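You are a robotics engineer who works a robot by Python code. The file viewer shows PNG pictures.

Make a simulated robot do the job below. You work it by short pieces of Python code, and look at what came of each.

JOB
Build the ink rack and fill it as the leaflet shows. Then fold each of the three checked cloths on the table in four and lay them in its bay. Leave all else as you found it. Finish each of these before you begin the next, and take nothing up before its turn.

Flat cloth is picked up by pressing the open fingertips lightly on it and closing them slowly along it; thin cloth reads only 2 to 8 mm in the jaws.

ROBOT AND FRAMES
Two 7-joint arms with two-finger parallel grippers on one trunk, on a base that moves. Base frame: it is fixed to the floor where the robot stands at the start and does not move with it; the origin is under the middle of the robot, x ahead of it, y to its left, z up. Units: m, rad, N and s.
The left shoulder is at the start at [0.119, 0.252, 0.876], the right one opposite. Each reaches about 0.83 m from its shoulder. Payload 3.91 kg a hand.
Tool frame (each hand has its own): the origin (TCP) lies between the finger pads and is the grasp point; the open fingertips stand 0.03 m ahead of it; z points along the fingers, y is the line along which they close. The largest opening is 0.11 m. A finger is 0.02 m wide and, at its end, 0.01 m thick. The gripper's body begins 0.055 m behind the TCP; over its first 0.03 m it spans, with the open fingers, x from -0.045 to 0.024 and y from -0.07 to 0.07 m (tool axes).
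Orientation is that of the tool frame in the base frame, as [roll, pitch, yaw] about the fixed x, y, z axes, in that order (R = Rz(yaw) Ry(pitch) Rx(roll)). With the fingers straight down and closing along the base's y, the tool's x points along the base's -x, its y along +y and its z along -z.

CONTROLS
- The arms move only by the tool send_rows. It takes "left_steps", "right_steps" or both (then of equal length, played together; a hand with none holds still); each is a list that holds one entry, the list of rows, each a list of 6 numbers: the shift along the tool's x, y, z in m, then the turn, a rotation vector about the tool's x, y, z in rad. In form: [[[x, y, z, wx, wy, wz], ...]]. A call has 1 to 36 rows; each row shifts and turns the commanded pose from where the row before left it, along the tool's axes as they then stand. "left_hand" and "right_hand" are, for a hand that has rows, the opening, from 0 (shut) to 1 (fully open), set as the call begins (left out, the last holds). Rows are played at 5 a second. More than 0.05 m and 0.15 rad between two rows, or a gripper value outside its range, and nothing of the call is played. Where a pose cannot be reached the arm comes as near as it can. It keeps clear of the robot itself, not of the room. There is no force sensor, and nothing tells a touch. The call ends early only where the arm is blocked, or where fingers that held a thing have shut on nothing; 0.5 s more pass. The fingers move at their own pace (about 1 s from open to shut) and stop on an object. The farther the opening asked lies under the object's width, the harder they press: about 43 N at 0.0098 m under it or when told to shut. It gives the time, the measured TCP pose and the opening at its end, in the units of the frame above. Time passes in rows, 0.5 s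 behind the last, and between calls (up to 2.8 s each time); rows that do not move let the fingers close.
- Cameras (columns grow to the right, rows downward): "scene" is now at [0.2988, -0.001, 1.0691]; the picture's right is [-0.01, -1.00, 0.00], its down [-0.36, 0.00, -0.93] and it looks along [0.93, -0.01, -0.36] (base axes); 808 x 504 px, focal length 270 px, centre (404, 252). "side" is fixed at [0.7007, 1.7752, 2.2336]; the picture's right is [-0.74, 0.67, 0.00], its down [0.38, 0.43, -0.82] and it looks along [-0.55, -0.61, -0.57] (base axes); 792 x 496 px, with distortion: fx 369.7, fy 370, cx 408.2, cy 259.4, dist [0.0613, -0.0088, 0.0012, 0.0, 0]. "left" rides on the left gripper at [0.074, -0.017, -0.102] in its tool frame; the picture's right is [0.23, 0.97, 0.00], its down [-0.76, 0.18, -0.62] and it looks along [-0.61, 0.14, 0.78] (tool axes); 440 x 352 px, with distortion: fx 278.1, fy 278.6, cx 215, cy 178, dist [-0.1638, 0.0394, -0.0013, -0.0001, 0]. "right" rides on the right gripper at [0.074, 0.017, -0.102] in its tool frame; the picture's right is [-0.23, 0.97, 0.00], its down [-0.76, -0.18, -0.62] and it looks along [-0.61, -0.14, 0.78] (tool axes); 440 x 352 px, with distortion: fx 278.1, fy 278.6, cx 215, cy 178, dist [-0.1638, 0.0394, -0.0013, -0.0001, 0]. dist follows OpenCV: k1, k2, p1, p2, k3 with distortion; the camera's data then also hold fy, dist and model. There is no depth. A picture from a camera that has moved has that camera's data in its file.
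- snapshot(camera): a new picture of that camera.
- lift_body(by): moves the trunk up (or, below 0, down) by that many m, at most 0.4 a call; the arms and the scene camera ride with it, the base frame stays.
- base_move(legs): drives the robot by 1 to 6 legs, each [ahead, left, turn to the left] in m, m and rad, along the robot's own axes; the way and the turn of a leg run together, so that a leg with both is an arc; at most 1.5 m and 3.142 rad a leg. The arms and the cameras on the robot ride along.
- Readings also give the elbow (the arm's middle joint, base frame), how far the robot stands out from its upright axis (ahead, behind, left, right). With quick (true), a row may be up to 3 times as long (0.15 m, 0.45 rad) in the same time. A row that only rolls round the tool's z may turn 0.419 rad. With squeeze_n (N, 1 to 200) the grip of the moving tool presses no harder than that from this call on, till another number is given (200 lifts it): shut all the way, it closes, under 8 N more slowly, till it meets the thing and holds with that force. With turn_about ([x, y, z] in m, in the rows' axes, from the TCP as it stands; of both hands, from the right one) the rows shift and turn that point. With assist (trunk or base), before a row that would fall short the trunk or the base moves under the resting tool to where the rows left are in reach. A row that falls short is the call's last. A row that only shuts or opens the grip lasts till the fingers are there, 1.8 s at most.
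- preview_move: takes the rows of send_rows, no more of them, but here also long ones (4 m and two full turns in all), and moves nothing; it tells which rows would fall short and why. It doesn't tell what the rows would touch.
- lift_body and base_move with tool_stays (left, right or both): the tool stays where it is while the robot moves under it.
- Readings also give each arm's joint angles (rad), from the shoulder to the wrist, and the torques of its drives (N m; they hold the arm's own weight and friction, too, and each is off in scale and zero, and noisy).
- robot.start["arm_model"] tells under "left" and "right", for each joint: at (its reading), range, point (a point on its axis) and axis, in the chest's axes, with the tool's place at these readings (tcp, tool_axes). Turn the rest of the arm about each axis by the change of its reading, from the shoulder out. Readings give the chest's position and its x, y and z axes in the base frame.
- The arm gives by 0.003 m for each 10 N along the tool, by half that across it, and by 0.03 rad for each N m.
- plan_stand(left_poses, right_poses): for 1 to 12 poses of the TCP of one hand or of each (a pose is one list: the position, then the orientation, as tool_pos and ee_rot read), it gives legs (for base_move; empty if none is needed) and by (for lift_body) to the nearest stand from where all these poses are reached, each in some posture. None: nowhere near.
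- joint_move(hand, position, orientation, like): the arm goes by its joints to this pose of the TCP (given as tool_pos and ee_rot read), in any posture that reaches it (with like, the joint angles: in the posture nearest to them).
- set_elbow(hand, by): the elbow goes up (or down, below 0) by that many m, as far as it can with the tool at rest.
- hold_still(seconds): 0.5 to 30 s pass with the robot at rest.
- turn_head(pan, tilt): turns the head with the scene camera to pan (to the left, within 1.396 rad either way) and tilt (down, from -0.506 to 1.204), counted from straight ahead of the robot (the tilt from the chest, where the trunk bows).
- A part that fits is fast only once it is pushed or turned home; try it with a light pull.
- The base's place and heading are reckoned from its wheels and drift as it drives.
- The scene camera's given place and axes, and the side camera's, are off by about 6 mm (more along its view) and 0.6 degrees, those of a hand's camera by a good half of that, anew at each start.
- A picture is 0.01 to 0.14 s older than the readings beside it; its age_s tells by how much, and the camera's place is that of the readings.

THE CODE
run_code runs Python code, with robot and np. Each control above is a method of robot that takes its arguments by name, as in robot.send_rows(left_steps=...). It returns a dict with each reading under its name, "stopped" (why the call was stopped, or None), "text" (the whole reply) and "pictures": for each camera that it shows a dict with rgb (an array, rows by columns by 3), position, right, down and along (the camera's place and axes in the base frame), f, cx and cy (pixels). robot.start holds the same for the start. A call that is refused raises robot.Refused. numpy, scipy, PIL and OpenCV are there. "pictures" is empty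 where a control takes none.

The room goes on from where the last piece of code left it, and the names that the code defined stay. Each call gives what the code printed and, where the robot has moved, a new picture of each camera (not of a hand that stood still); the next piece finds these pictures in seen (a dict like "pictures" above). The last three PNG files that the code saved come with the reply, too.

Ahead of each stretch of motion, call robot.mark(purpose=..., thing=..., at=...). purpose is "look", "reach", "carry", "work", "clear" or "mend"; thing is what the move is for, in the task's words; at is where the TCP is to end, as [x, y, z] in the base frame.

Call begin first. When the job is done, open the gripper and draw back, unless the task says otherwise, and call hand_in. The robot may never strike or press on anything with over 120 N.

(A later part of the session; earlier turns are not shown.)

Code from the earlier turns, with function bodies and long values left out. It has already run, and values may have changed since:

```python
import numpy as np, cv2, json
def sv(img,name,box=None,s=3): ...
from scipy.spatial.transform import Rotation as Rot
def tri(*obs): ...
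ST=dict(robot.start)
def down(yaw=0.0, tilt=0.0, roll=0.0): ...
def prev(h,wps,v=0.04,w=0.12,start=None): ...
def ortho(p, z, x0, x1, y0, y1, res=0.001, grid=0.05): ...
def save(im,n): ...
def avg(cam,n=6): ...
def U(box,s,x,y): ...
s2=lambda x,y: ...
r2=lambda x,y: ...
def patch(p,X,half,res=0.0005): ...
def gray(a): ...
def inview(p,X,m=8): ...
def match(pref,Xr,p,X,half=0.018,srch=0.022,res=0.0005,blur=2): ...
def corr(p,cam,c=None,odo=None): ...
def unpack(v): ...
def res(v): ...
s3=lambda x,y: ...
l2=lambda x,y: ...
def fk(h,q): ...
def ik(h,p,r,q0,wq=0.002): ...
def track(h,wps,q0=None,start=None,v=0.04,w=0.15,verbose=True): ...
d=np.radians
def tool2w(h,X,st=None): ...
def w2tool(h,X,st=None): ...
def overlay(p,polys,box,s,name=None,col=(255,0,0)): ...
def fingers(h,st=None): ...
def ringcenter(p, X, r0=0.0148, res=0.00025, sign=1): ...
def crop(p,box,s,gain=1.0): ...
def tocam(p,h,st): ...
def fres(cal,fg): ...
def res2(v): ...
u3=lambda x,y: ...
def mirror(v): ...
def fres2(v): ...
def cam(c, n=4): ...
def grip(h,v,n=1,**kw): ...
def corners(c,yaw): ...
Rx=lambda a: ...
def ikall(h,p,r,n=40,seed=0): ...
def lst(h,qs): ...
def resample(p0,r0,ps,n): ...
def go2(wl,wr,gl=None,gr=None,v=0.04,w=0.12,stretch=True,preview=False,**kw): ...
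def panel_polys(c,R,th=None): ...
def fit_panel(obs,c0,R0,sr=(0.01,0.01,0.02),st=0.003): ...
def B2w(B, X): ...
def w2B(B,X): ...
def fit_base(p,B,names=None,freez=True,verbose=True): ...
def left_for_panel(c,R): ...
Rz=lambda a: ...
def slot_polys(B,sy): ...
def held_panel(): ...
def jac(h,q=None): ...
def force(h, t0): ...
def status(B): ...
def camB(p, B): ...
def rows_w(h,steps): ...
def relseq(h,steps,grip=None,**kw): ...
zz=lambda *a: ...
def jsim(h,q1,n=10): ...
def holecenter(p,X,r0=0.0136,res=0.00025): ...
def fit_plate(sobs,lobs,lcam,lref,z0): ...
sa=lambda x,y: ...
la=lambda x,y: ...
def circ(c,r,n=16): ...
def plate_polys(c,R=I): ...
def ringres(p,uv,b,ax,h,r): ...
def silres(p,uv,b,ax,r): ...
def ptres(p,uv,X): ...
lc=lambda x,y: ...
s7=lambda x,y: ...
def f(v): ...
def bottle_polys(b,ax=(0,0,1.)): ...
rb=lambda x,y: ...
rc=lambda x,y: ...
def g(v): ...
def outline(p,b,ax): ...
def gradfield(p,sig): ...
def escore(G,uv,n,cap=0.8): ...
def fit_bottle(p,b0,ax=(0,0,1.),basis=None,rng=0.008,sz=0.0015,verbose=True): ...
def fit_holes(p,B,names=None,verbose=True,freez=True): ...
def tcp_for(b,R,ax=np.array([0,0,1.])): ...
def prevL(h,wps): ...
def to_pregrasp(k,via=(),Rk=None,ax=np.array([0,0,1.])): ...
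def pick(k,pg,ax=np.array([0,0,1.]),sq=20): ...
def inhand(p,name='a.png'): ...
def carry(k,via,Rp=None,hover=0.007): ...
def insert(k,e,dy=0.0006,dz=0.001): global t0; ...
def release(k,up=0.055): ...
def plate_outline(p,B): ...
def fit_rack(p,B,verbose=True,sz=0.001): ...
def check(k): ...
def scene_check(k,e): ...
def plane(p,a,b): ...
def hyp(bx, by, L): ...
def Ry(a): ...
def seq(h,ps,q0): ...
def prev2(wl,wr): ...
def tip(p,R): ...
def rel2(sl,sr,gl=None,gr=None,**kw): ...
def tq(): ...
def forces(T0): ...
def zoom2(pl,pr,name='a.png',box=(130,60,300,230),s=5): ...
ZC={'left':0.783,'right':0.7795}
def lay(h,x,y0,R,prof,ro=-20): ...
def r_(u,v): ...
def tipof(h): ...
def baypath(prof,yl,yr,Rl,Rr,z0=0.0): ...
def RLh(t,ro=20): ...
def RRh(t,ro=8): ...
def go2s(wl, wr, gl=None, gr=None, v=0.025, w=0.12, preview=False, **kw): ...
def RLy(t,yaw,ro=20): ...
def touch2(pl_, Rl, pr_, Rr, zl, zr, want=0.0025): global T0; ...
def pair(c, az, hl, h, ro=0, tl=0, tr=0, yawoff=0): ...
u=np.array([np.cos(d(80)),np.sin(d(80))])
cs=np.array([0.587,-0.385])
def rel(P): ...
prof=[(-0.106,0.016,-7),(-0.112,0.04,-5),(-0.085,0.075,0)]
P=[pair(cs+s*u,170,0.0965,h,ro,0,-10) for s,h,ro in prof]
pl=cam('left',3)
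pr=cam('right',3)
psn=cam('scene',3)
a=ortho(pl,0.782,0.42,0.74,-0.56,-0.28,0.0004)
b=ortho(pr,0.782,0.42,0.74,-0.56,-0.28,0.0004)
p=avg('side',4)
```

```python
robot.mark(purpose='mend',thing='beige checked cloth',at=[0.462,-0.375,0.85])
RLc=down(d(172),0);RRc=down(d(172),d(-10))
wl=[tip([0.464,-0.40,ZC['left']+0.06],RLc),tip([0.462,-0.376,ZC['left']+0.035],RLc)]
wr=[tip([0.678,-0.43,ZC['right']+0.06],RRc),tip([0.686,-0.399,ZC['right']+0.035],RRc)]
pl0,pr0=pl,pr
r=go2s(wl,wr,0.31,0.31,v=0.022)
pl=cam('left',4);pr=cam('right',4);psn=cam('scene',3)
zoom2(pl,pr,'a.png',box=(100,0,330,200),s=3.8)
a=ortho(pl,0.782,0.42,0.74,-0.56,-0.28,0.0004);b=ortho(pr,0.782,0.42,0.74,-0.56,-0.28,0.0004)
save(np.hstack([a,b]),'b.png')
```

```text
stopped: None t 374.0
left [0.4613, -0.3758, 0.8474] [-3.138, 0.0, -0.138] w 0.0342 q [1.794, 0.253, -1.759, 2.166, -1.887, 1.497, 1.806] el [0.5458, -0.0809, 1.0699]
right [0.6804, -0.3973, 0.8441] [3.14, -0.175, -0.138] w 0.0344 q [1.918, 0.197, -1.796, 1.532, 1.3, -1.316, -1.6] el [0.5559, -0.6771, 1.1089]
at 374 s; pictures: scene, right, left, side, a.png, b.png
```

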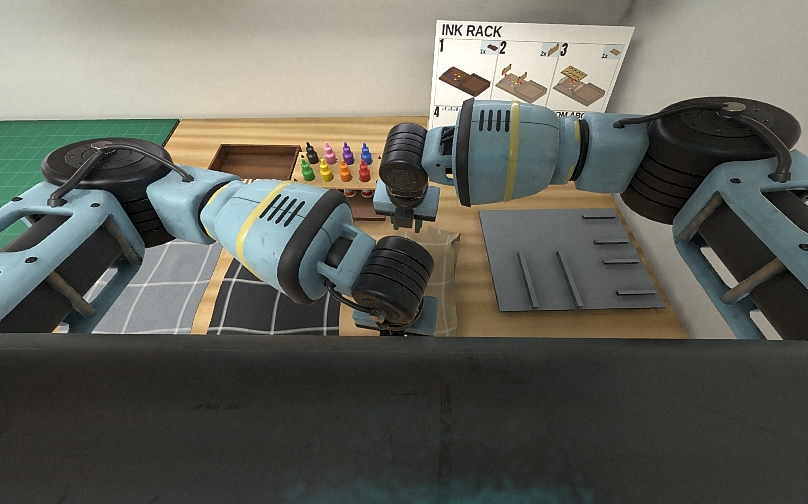

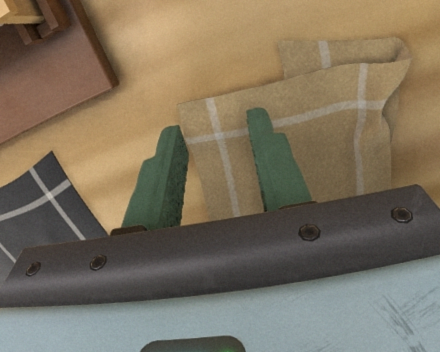

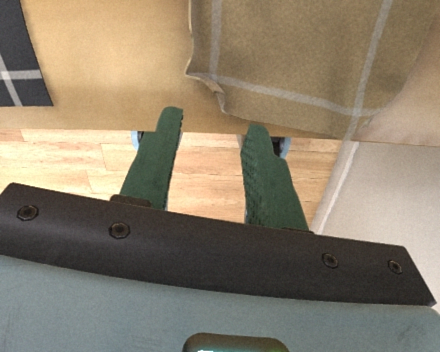

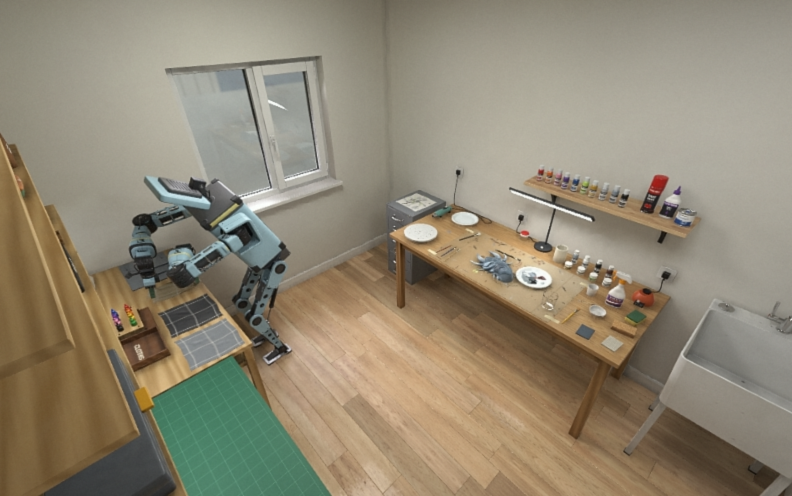

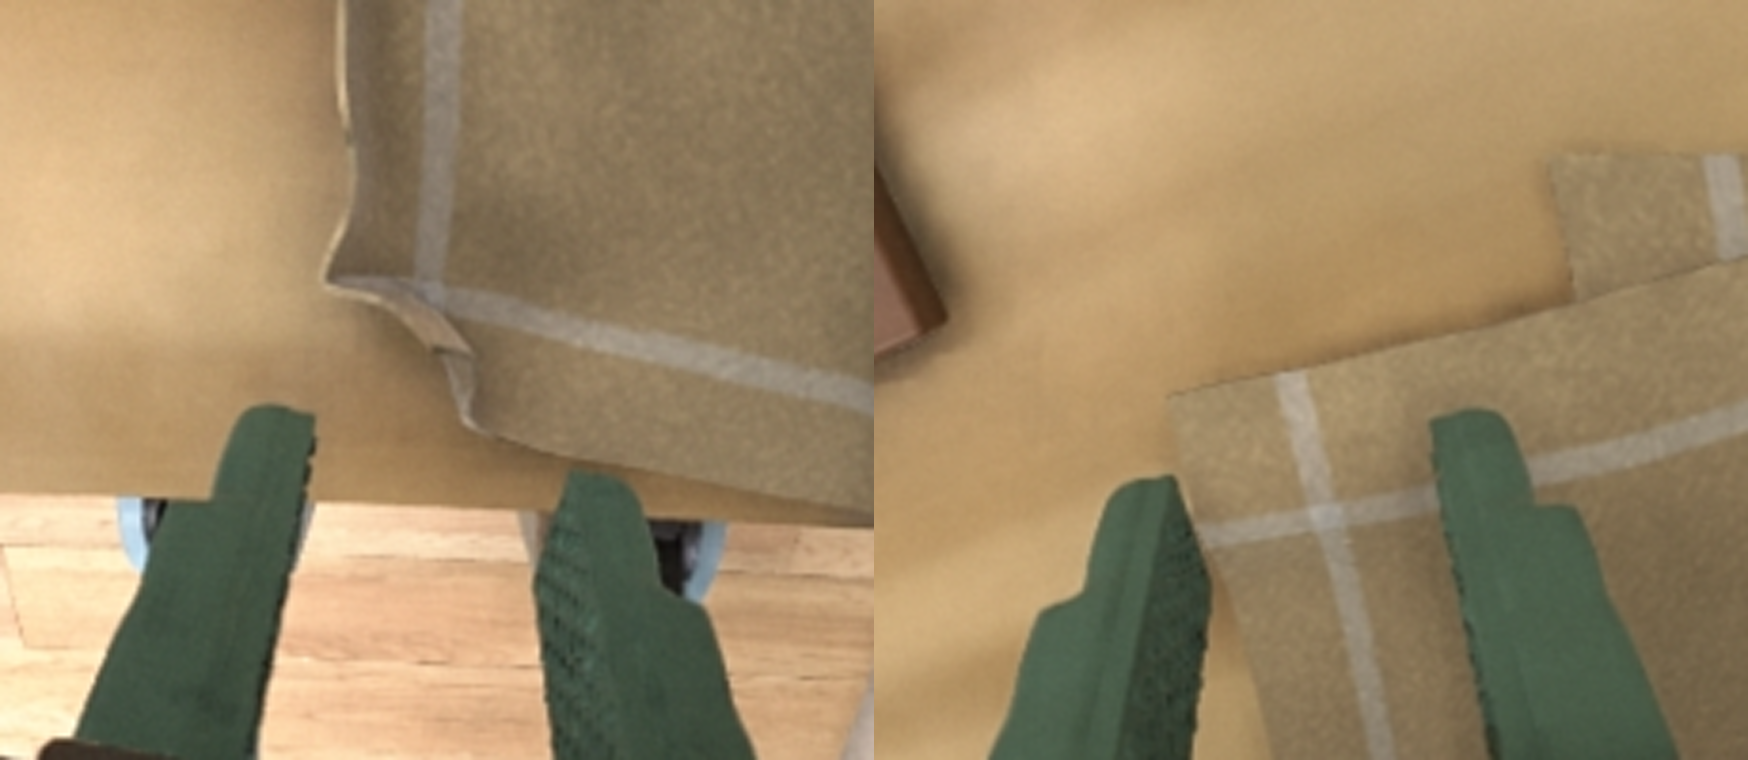

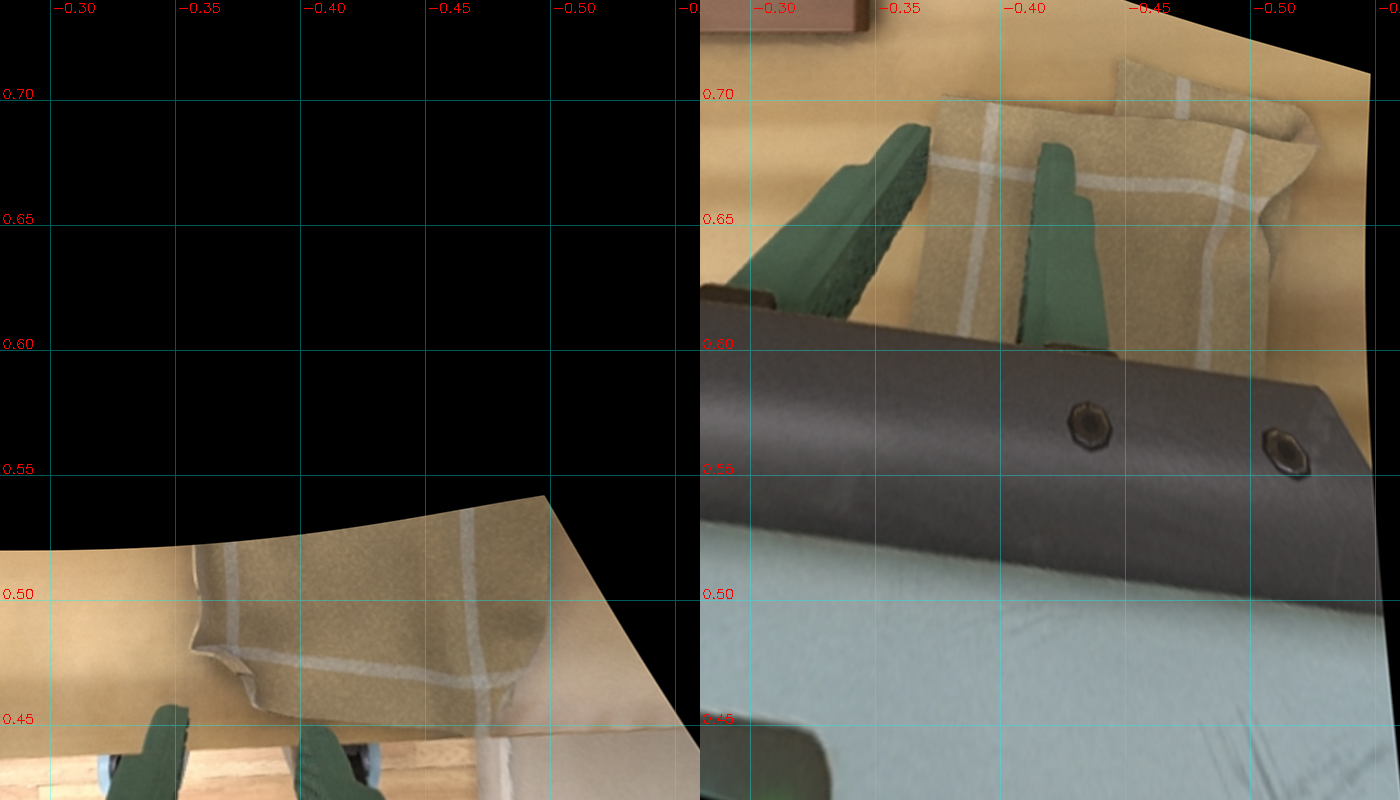

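```python
print(tri((pl0,(96,89)),(pl,(215,92))))
robot.mark(purpose='mend',thing='beige checked cloth',at=[0.463,-0.37,0.813])
lag=touch2((0.463,-0.369),RLc,(0.686,-0.402),RRc,ZC['left']+0.001,ZC['right']+0.001)
pl=cam('left',2);pr=cam('right',2)
zoom2(pl,pr,'a.png',box=(100,20,330,220),s=3.8)
```

```text
(array([ 0.4845, -0.3747,  0.8188]), [1.3029908743645512e-05, 1.3029908743605432e-05])
stopped: None t 375.0
left [0.4632, -0.3687, 0.8178] [3.138, 0.0, -0.139] w 0.0342 q [1.745, 0.279, -1.808, 2.142, -1.963, 1.454, 1.777] el [0.54, -0.0729, 1.0541]
right [0.6811, -0.402, 0.8141] [3.14, -0.175, -0.136] w 0.0344 q [1.868, 0.195, -1.82, 1.503, 1.255, -1.276, -1.607] el [0.5539, -0.677, 1.0919]
stopped: None t 375.7
left [0.463, -0.3692, 0.8125] [3.136, -0.002, -0.138] w 0.0342 q [1.735, 0.279, -1.817, 2.133, -1.977, 1.447, 1.773] el [0.5391, -0.0729, 1.0501]
right [0.6812, -0.402, 0.8111] [3.14, -0.176, -0.136] w 0.0344 q [1.861, 0.194, -1.822, 1.496, 1.248, -1.272, -1.609] el [0.553, -0.6762, 1.09]
left F [-0.5 -1.1 -3.6  0.2  0.  -0.1]
right F [ 2.   2.6 -6.6 -0.4  0.4  0. ]
{'left': 0.0012, 'right': 0.0035} [ 0.463  -0.3694  0.7825] [ 0.6864 -0.4028  0.7816]
at 376 s; pictures: scene, right, left, side, a.png
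```

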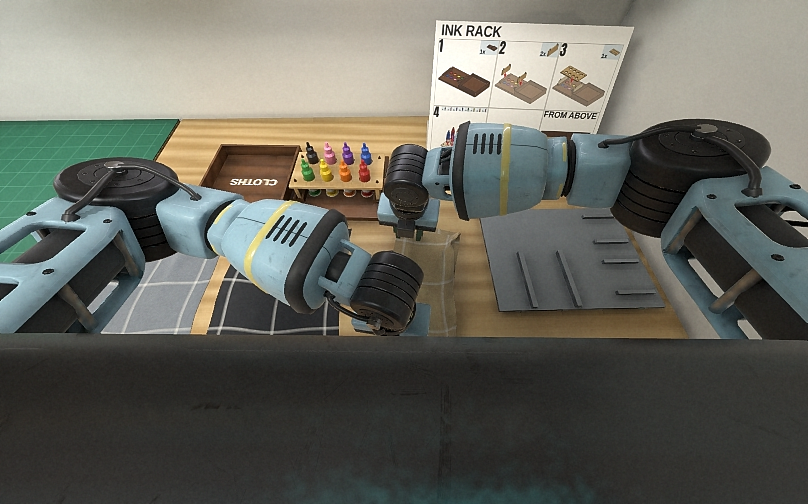

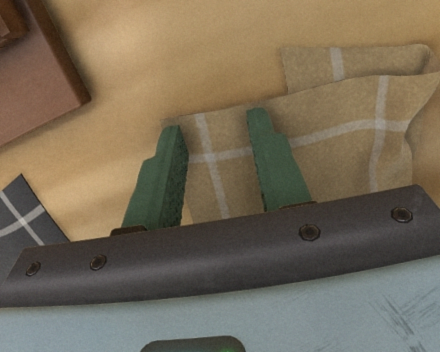

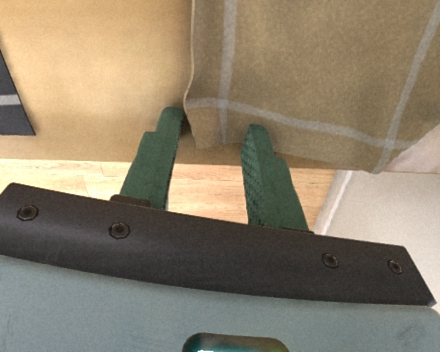

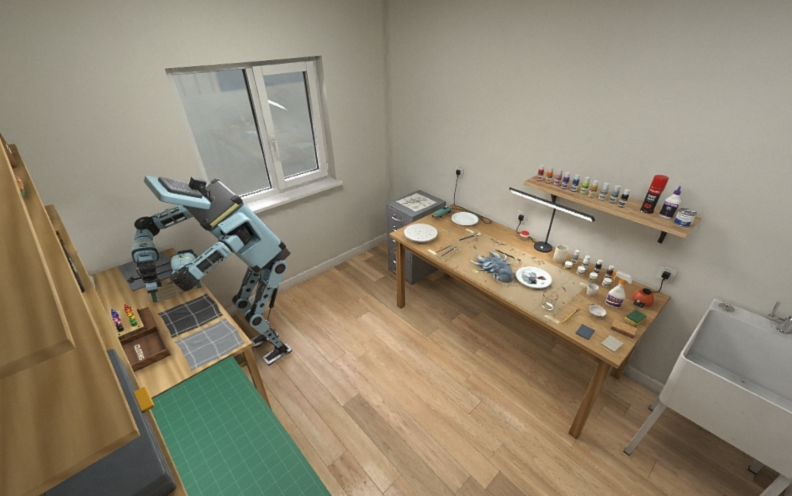

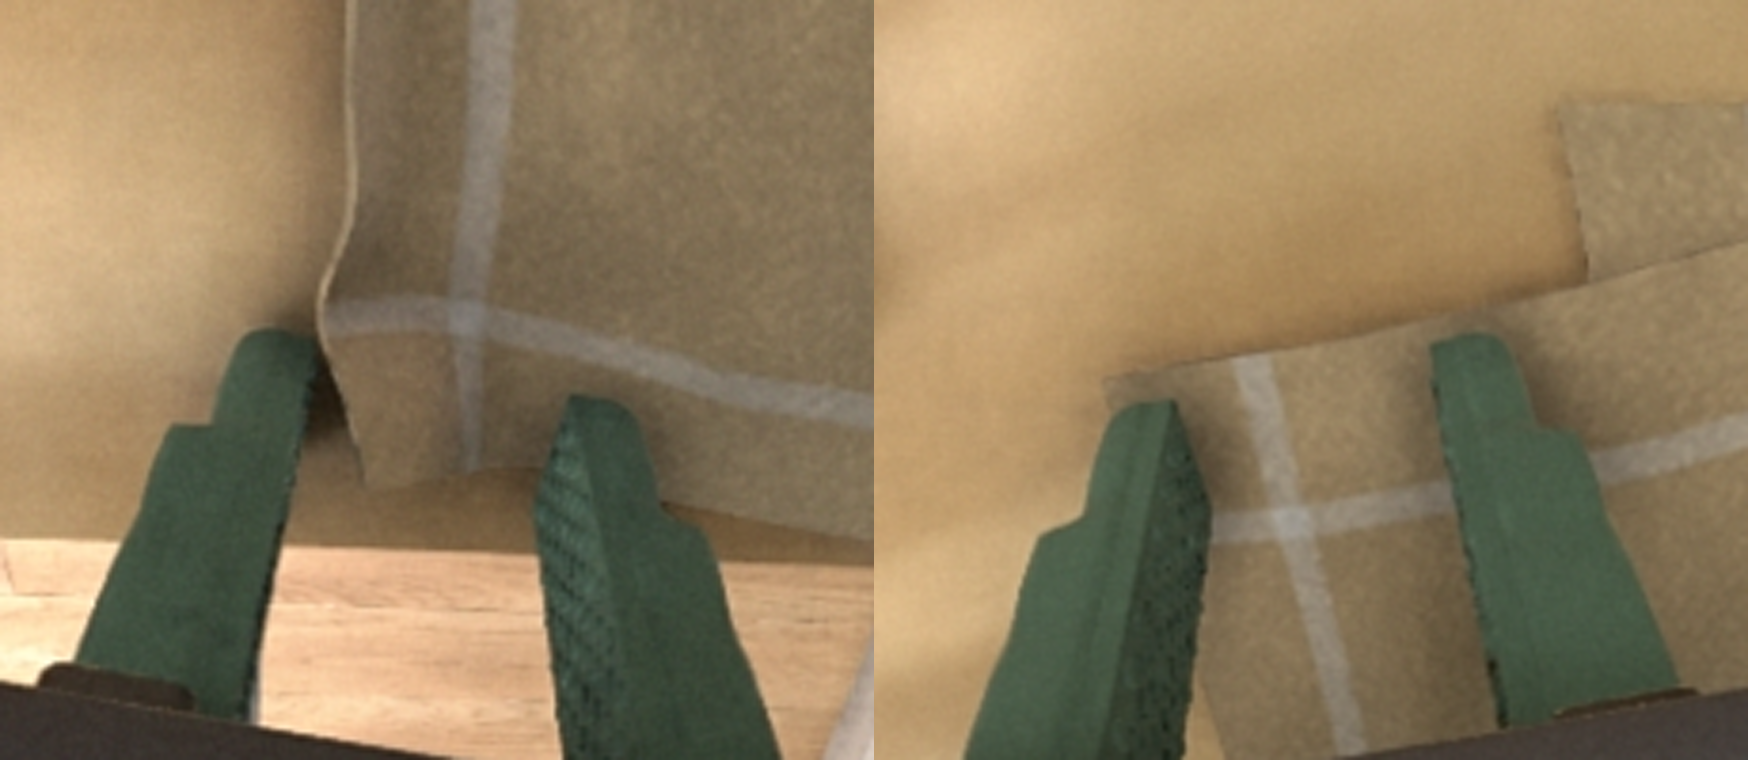

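```python
def close2(nmax=3):
    r=rel2([[0,0,0]]*5,[[0,0,0]]*5,0,0,squeeze_n=7)
    for i in range(nmax):
        if max(ST['left_grip_width'],ST['right_grip_width'])<0.012:break
        r=rel2([[0,0,0]]*2,[[0,0,0]]*2,0,0)
    r=rel2([[0,0,0]],[[0,0,0]],0,0,squeeze_n=20)
close2()
pl=cam('left',2);pr=cam('right',2)
zoom2(pl,pr,'a.png',box=(100,20,330,220),s=3.8)
```

```text
stopped: None t 378.9
left [0.4628, -0.3691, 0.8132] [3.134, -0.003, -0.142] w 0.0073 q [1.735, 0.281, -1.815, 2.138, -1.981, 1.449, 1.773] el [0.5389, -0.0721, 1.05]
right [0.6811, -0.4013, 0.811] [-3.136, -0.182, -0.143] w 0.0028 q [1.859, 0.195, -1.82, 1.501, 1.241, -1.269, -1.599] el [0.5531, -0.677, 1.089]
stopped: None t 379.9
left [0.4632, -0.3693, 0.8133] [3.137, -0.002, -0.141] w 0.002 q [1.751, 0.276, -1.826, 2.135, -1.969, 1.436, 1.777] el [0.541, -0.0741, 1.0542]
right [0.6813, -0.4013, 0.8111] [-3.135, -0.175, -0.143] w 0.0025 q [1.859, 0.197, -1.817, 1.497, 1.248, -1.269, -1.606] el [0.5531, -0.677, 1.088]
at 380 s; pictures: scene, right, left, side, a.png
```

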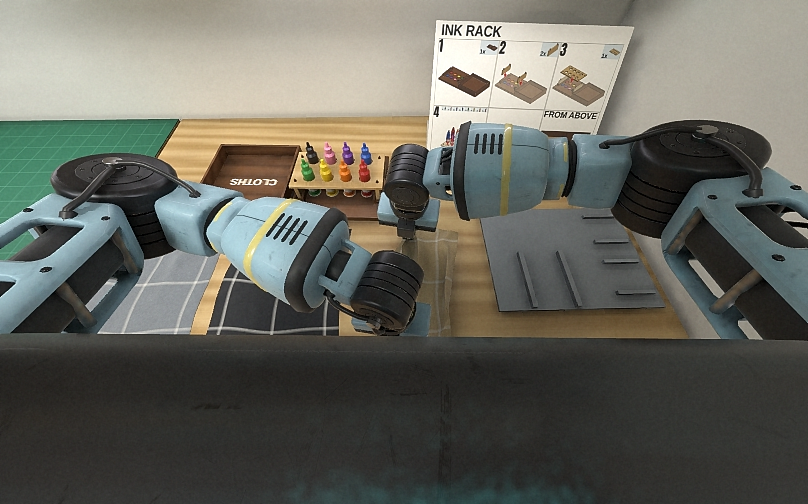

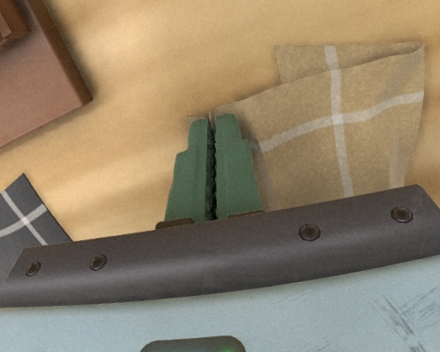

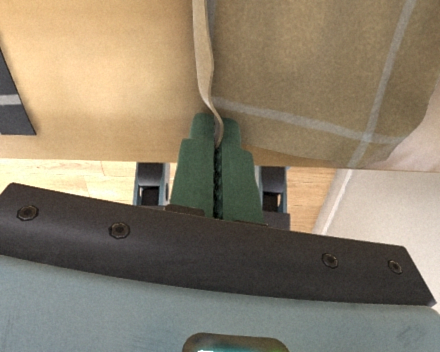

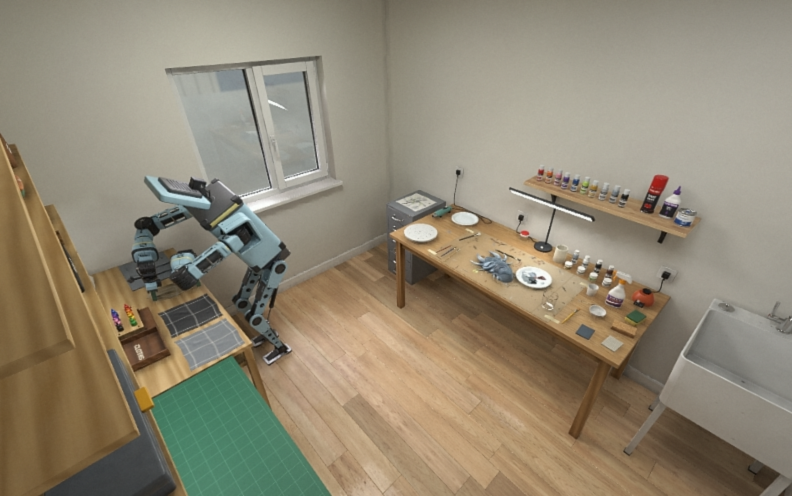

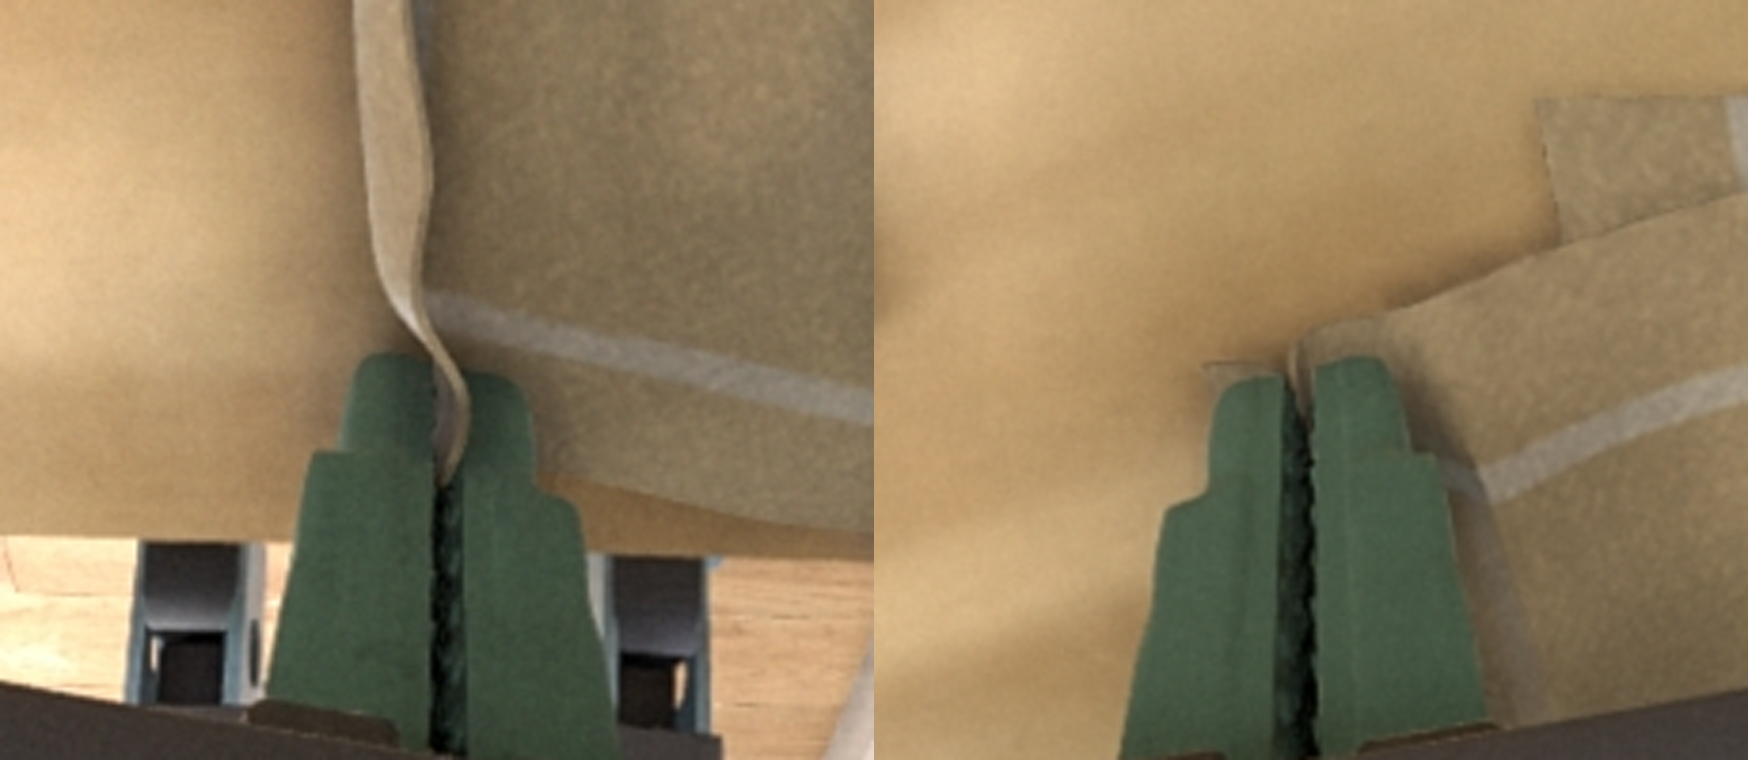

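```python
F=np.array([0.716,-0.447]);azB=165
def Bf(t,h,ro=0,az=None,F_=None,dl=(0,0),dr=(0,0)):
    az=az or azB;F_=F if F_ is None else np.array(F_)
    e=np.array([np.cos(d(az)),np.sin(d(az))]);w=np.array([-e[1],e[0]])
    Rr=Rot.from_rotvec(np.r_[e,0]*d(ro))
    a=F_+(0.2385+dl[0])*e+(t+dl[1])*w+[0.003,0.004];b=F_+(0.014+dr[0])*e+(t+dr[1])*w
    return tip([*a,ZC['left']+h],Rr*down(d(az),0)),tip([*b,ZC['right']+h],Rr*down(d(az),d(-10)))
print(Bf(0,0)[0][0],Bf(0,0)[1][0])
P=[(tip([0.463,-0.375,ZC['left']+0.03],RLc),tip([0.685,-0.412,ZC['right']+0.03],RRc)),
   (tip([0.464,-0.405,ZC['left']+0.075],down(d(169),0)),tip([0.683,-0.454,ZC['right']+0.075],down(d(169),d(-10)))),Bf(0.08,0.11,3)]
for p in P: print(np.linalg.norm(p[0][0]+p[0][1].apply([0,0,.03])-p[1][0]-p[1][1].apply([0,0,.03])))
robot.mark(purpose='mend',thing='beige checked cloth',at=[0.57,-0.49,0.92])
r=go2s([p[0] for p in P],[p[1] for p in P],v=0.018)
pl=cam('left',3);pr=cam('right',3);psn=cam('scene',3)
zoom2(pl,pr,'a.png',box=(40,0,360,260),s=2.6)
a=ortho(pl,0.782,0.42,0.74,-0.60,-0.32,0.0004);b=ortho(pr,0.782,0.42,0.74,-0.60,-0.32,0.0004)
save(np.hstack([a,b]),'b.png')
p=avg('side',4);sv(p['rgb'],'c.png',box=(105,235,225,325),s=10)
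```

```text
[ 0.4886 -0.3813  0.813 ] [ 0.6974 -0.442   0.809 ]
0.2250894266730448
0.224442086071218
0.22271335145651397
stopped: None t 382.6
left [0.4685, -0.457, 0.9207] [3.095, 0.0, -0.258] w 0.002 q [1.887, 0.042, -1.59, 1.995, -1.707, 1.555, 1.693] el [0.5572, -0.1522, 1.1051]
right [0.6767, -0.5185, 0.9163] [3.088, -0.176, -0.246] w 0.0025 q [2.063, 0.522, -1.763, 1.798, 1.389, -1.443, -1.59] el [0.529, -0.7811, 1.1571]
at 383 s; pictures: scene, right, left, side, a.png, b.png, c.png
```

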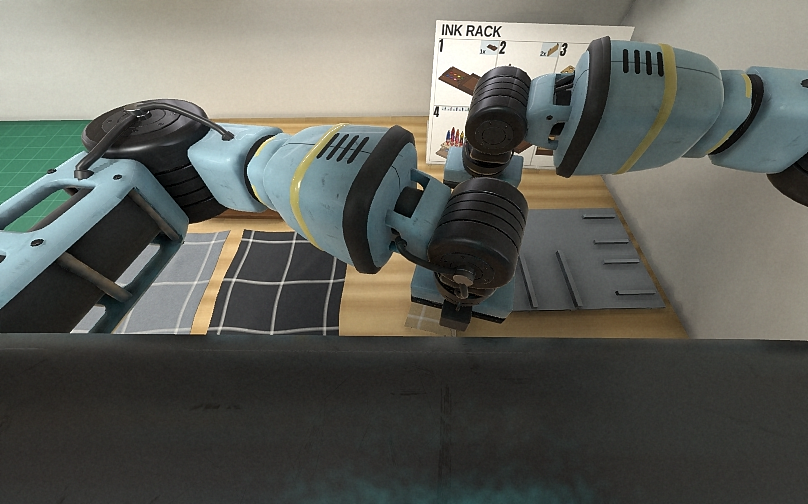

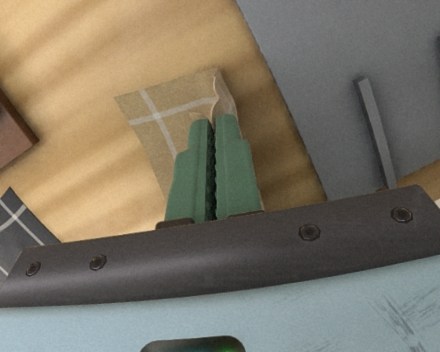

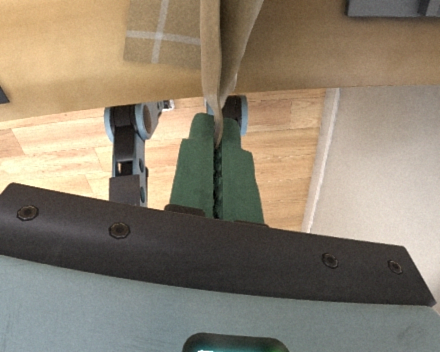

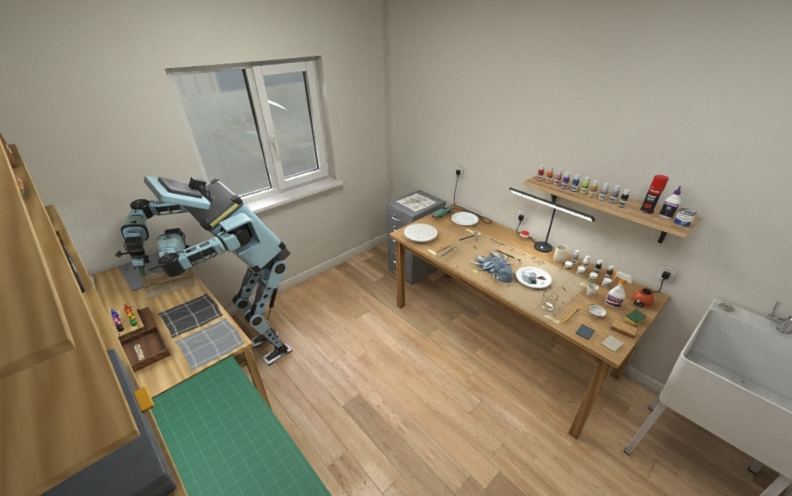

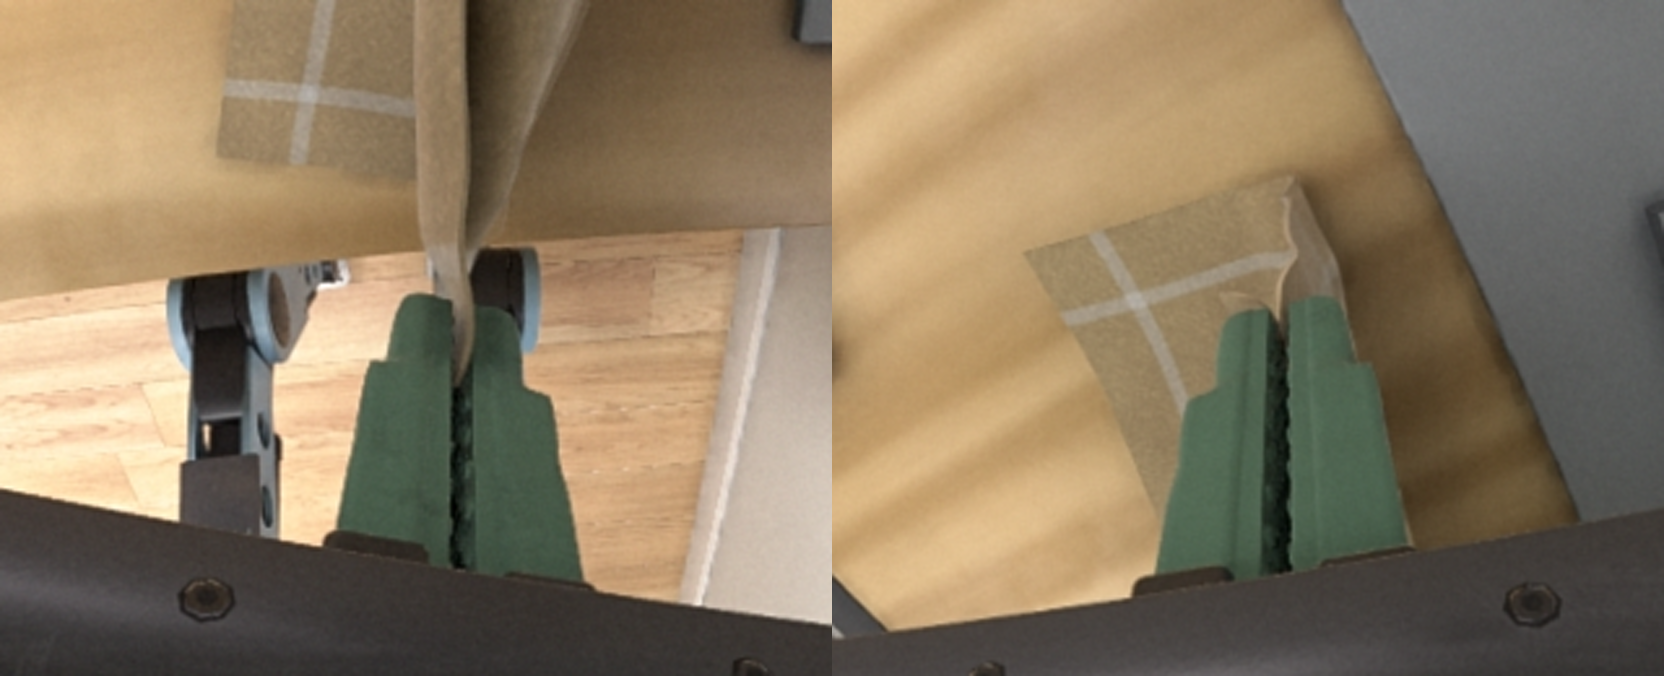

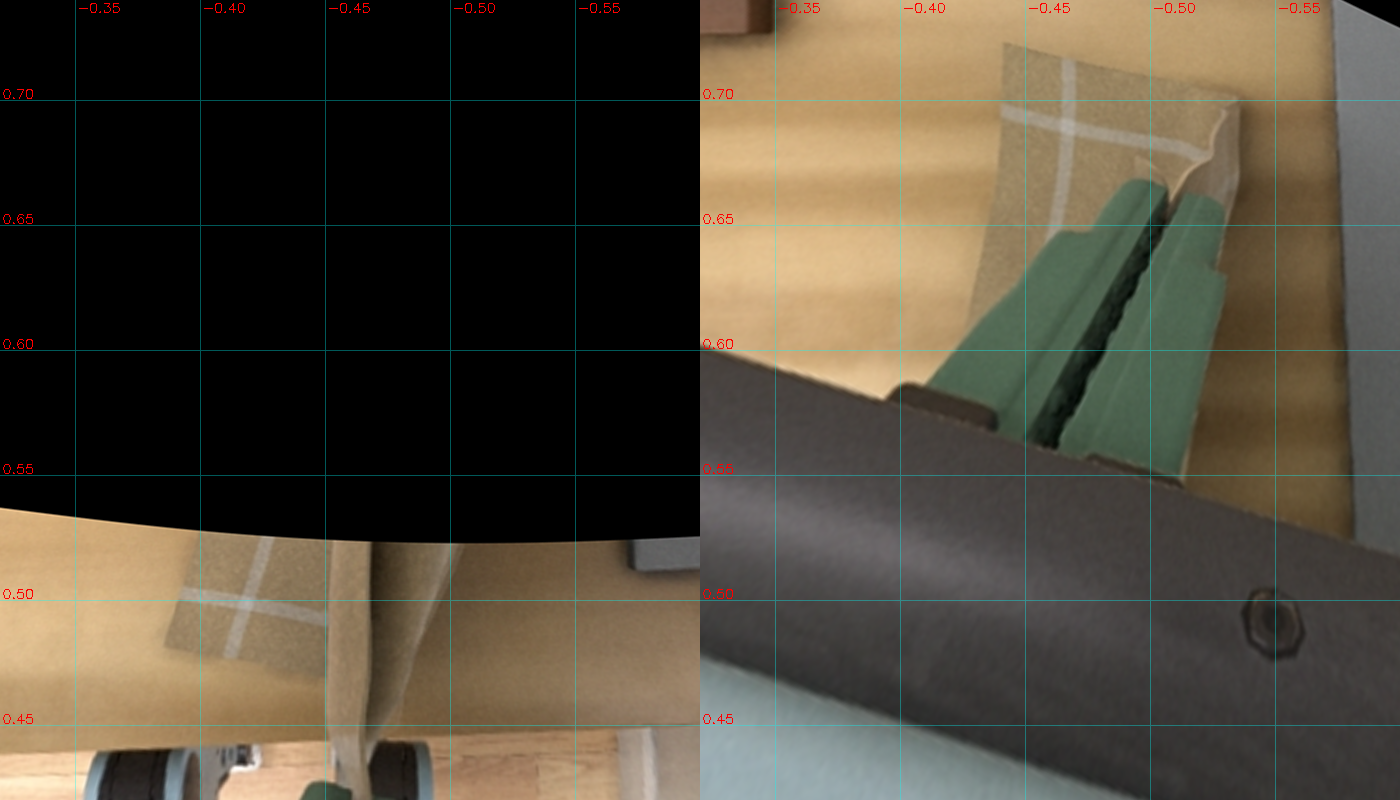

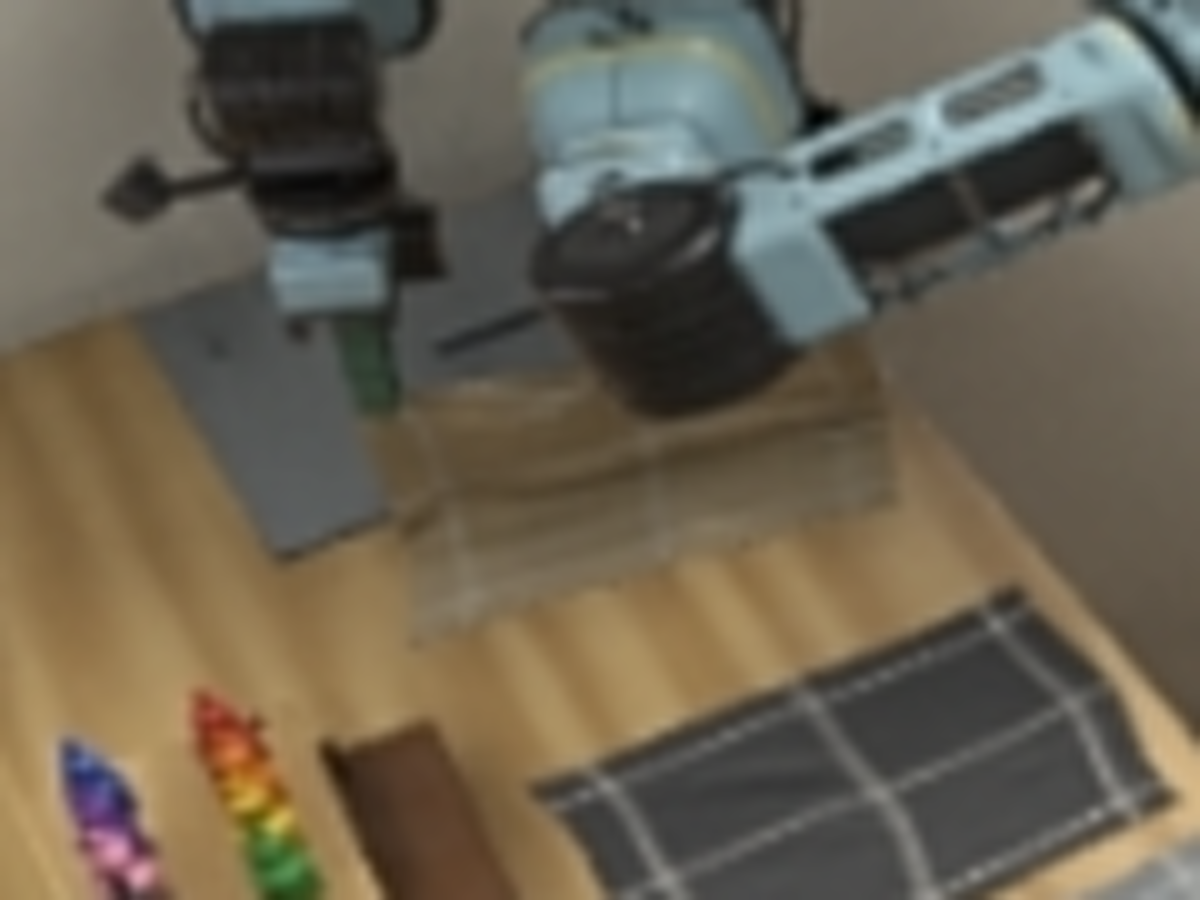

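```python
F=np.array([0.7215,-0.4415]);azB=167
P=[Bf(t,h,ro,dl=(0.002,0.004)) for t,h,ro in [(0.082,0.085,8),(0.07,0.055,14),(0.052,0.03,18),(0.033,0.012,20)]]
for p in P: print(np.linalg.norm(p[0][0]+p[0][1].apply([0,0,.03])-p[1][0]-p[1][1].apply([0,0,.03])))
robot.mark(purpose='mend',thing='beige checked cloth',at=[0.59,-0.44,0.82])
r=go2s([p[0] for p in P],[p[1] for p in P],v=0.014)
pl=cam('left',3);pr=cam('right',3);psn=cam('scene',3)
zoom2(pl,pr,'a.png',box=(110,0,430,260),s=2.6)
a=ortho(pl,0.784,0.42,0.74,-0.60,-0.32,0.0004);b=ortho(pr,0.784,0.42,0.74,-0.60,-0.32,0.0004)
save(np.hstack([a,b]),'b.png')
p=avg('side',4);sv(p['rgb'],'c.png',box=(105,235,225,325),s=10)
```

```text
0.22450470757881785
0.224504707578818
0.22450470757881788
0.22450470757881788
stopped: None t 385.9
left [0.4843, -0.4103, 0.8233] [2.791, 0.005, -0.229] w 0.002 q [1.648, 0.382, -1.693, 2.084, -1.969, 1.169, 1.499] el [0.5232, -0.04, 1.03]
right [0.6974, -0.4603, 0.8189] [2.789, -0.161, -0.173] w 0.0025 q [1.913, 0.119, -1.904, 1.328, 1.342, -1.539, -1.669] el [0.557, -0.651, 1.104]
at 386 s; pictures: scene, right, left, side, a.png, b.png, c.png
```

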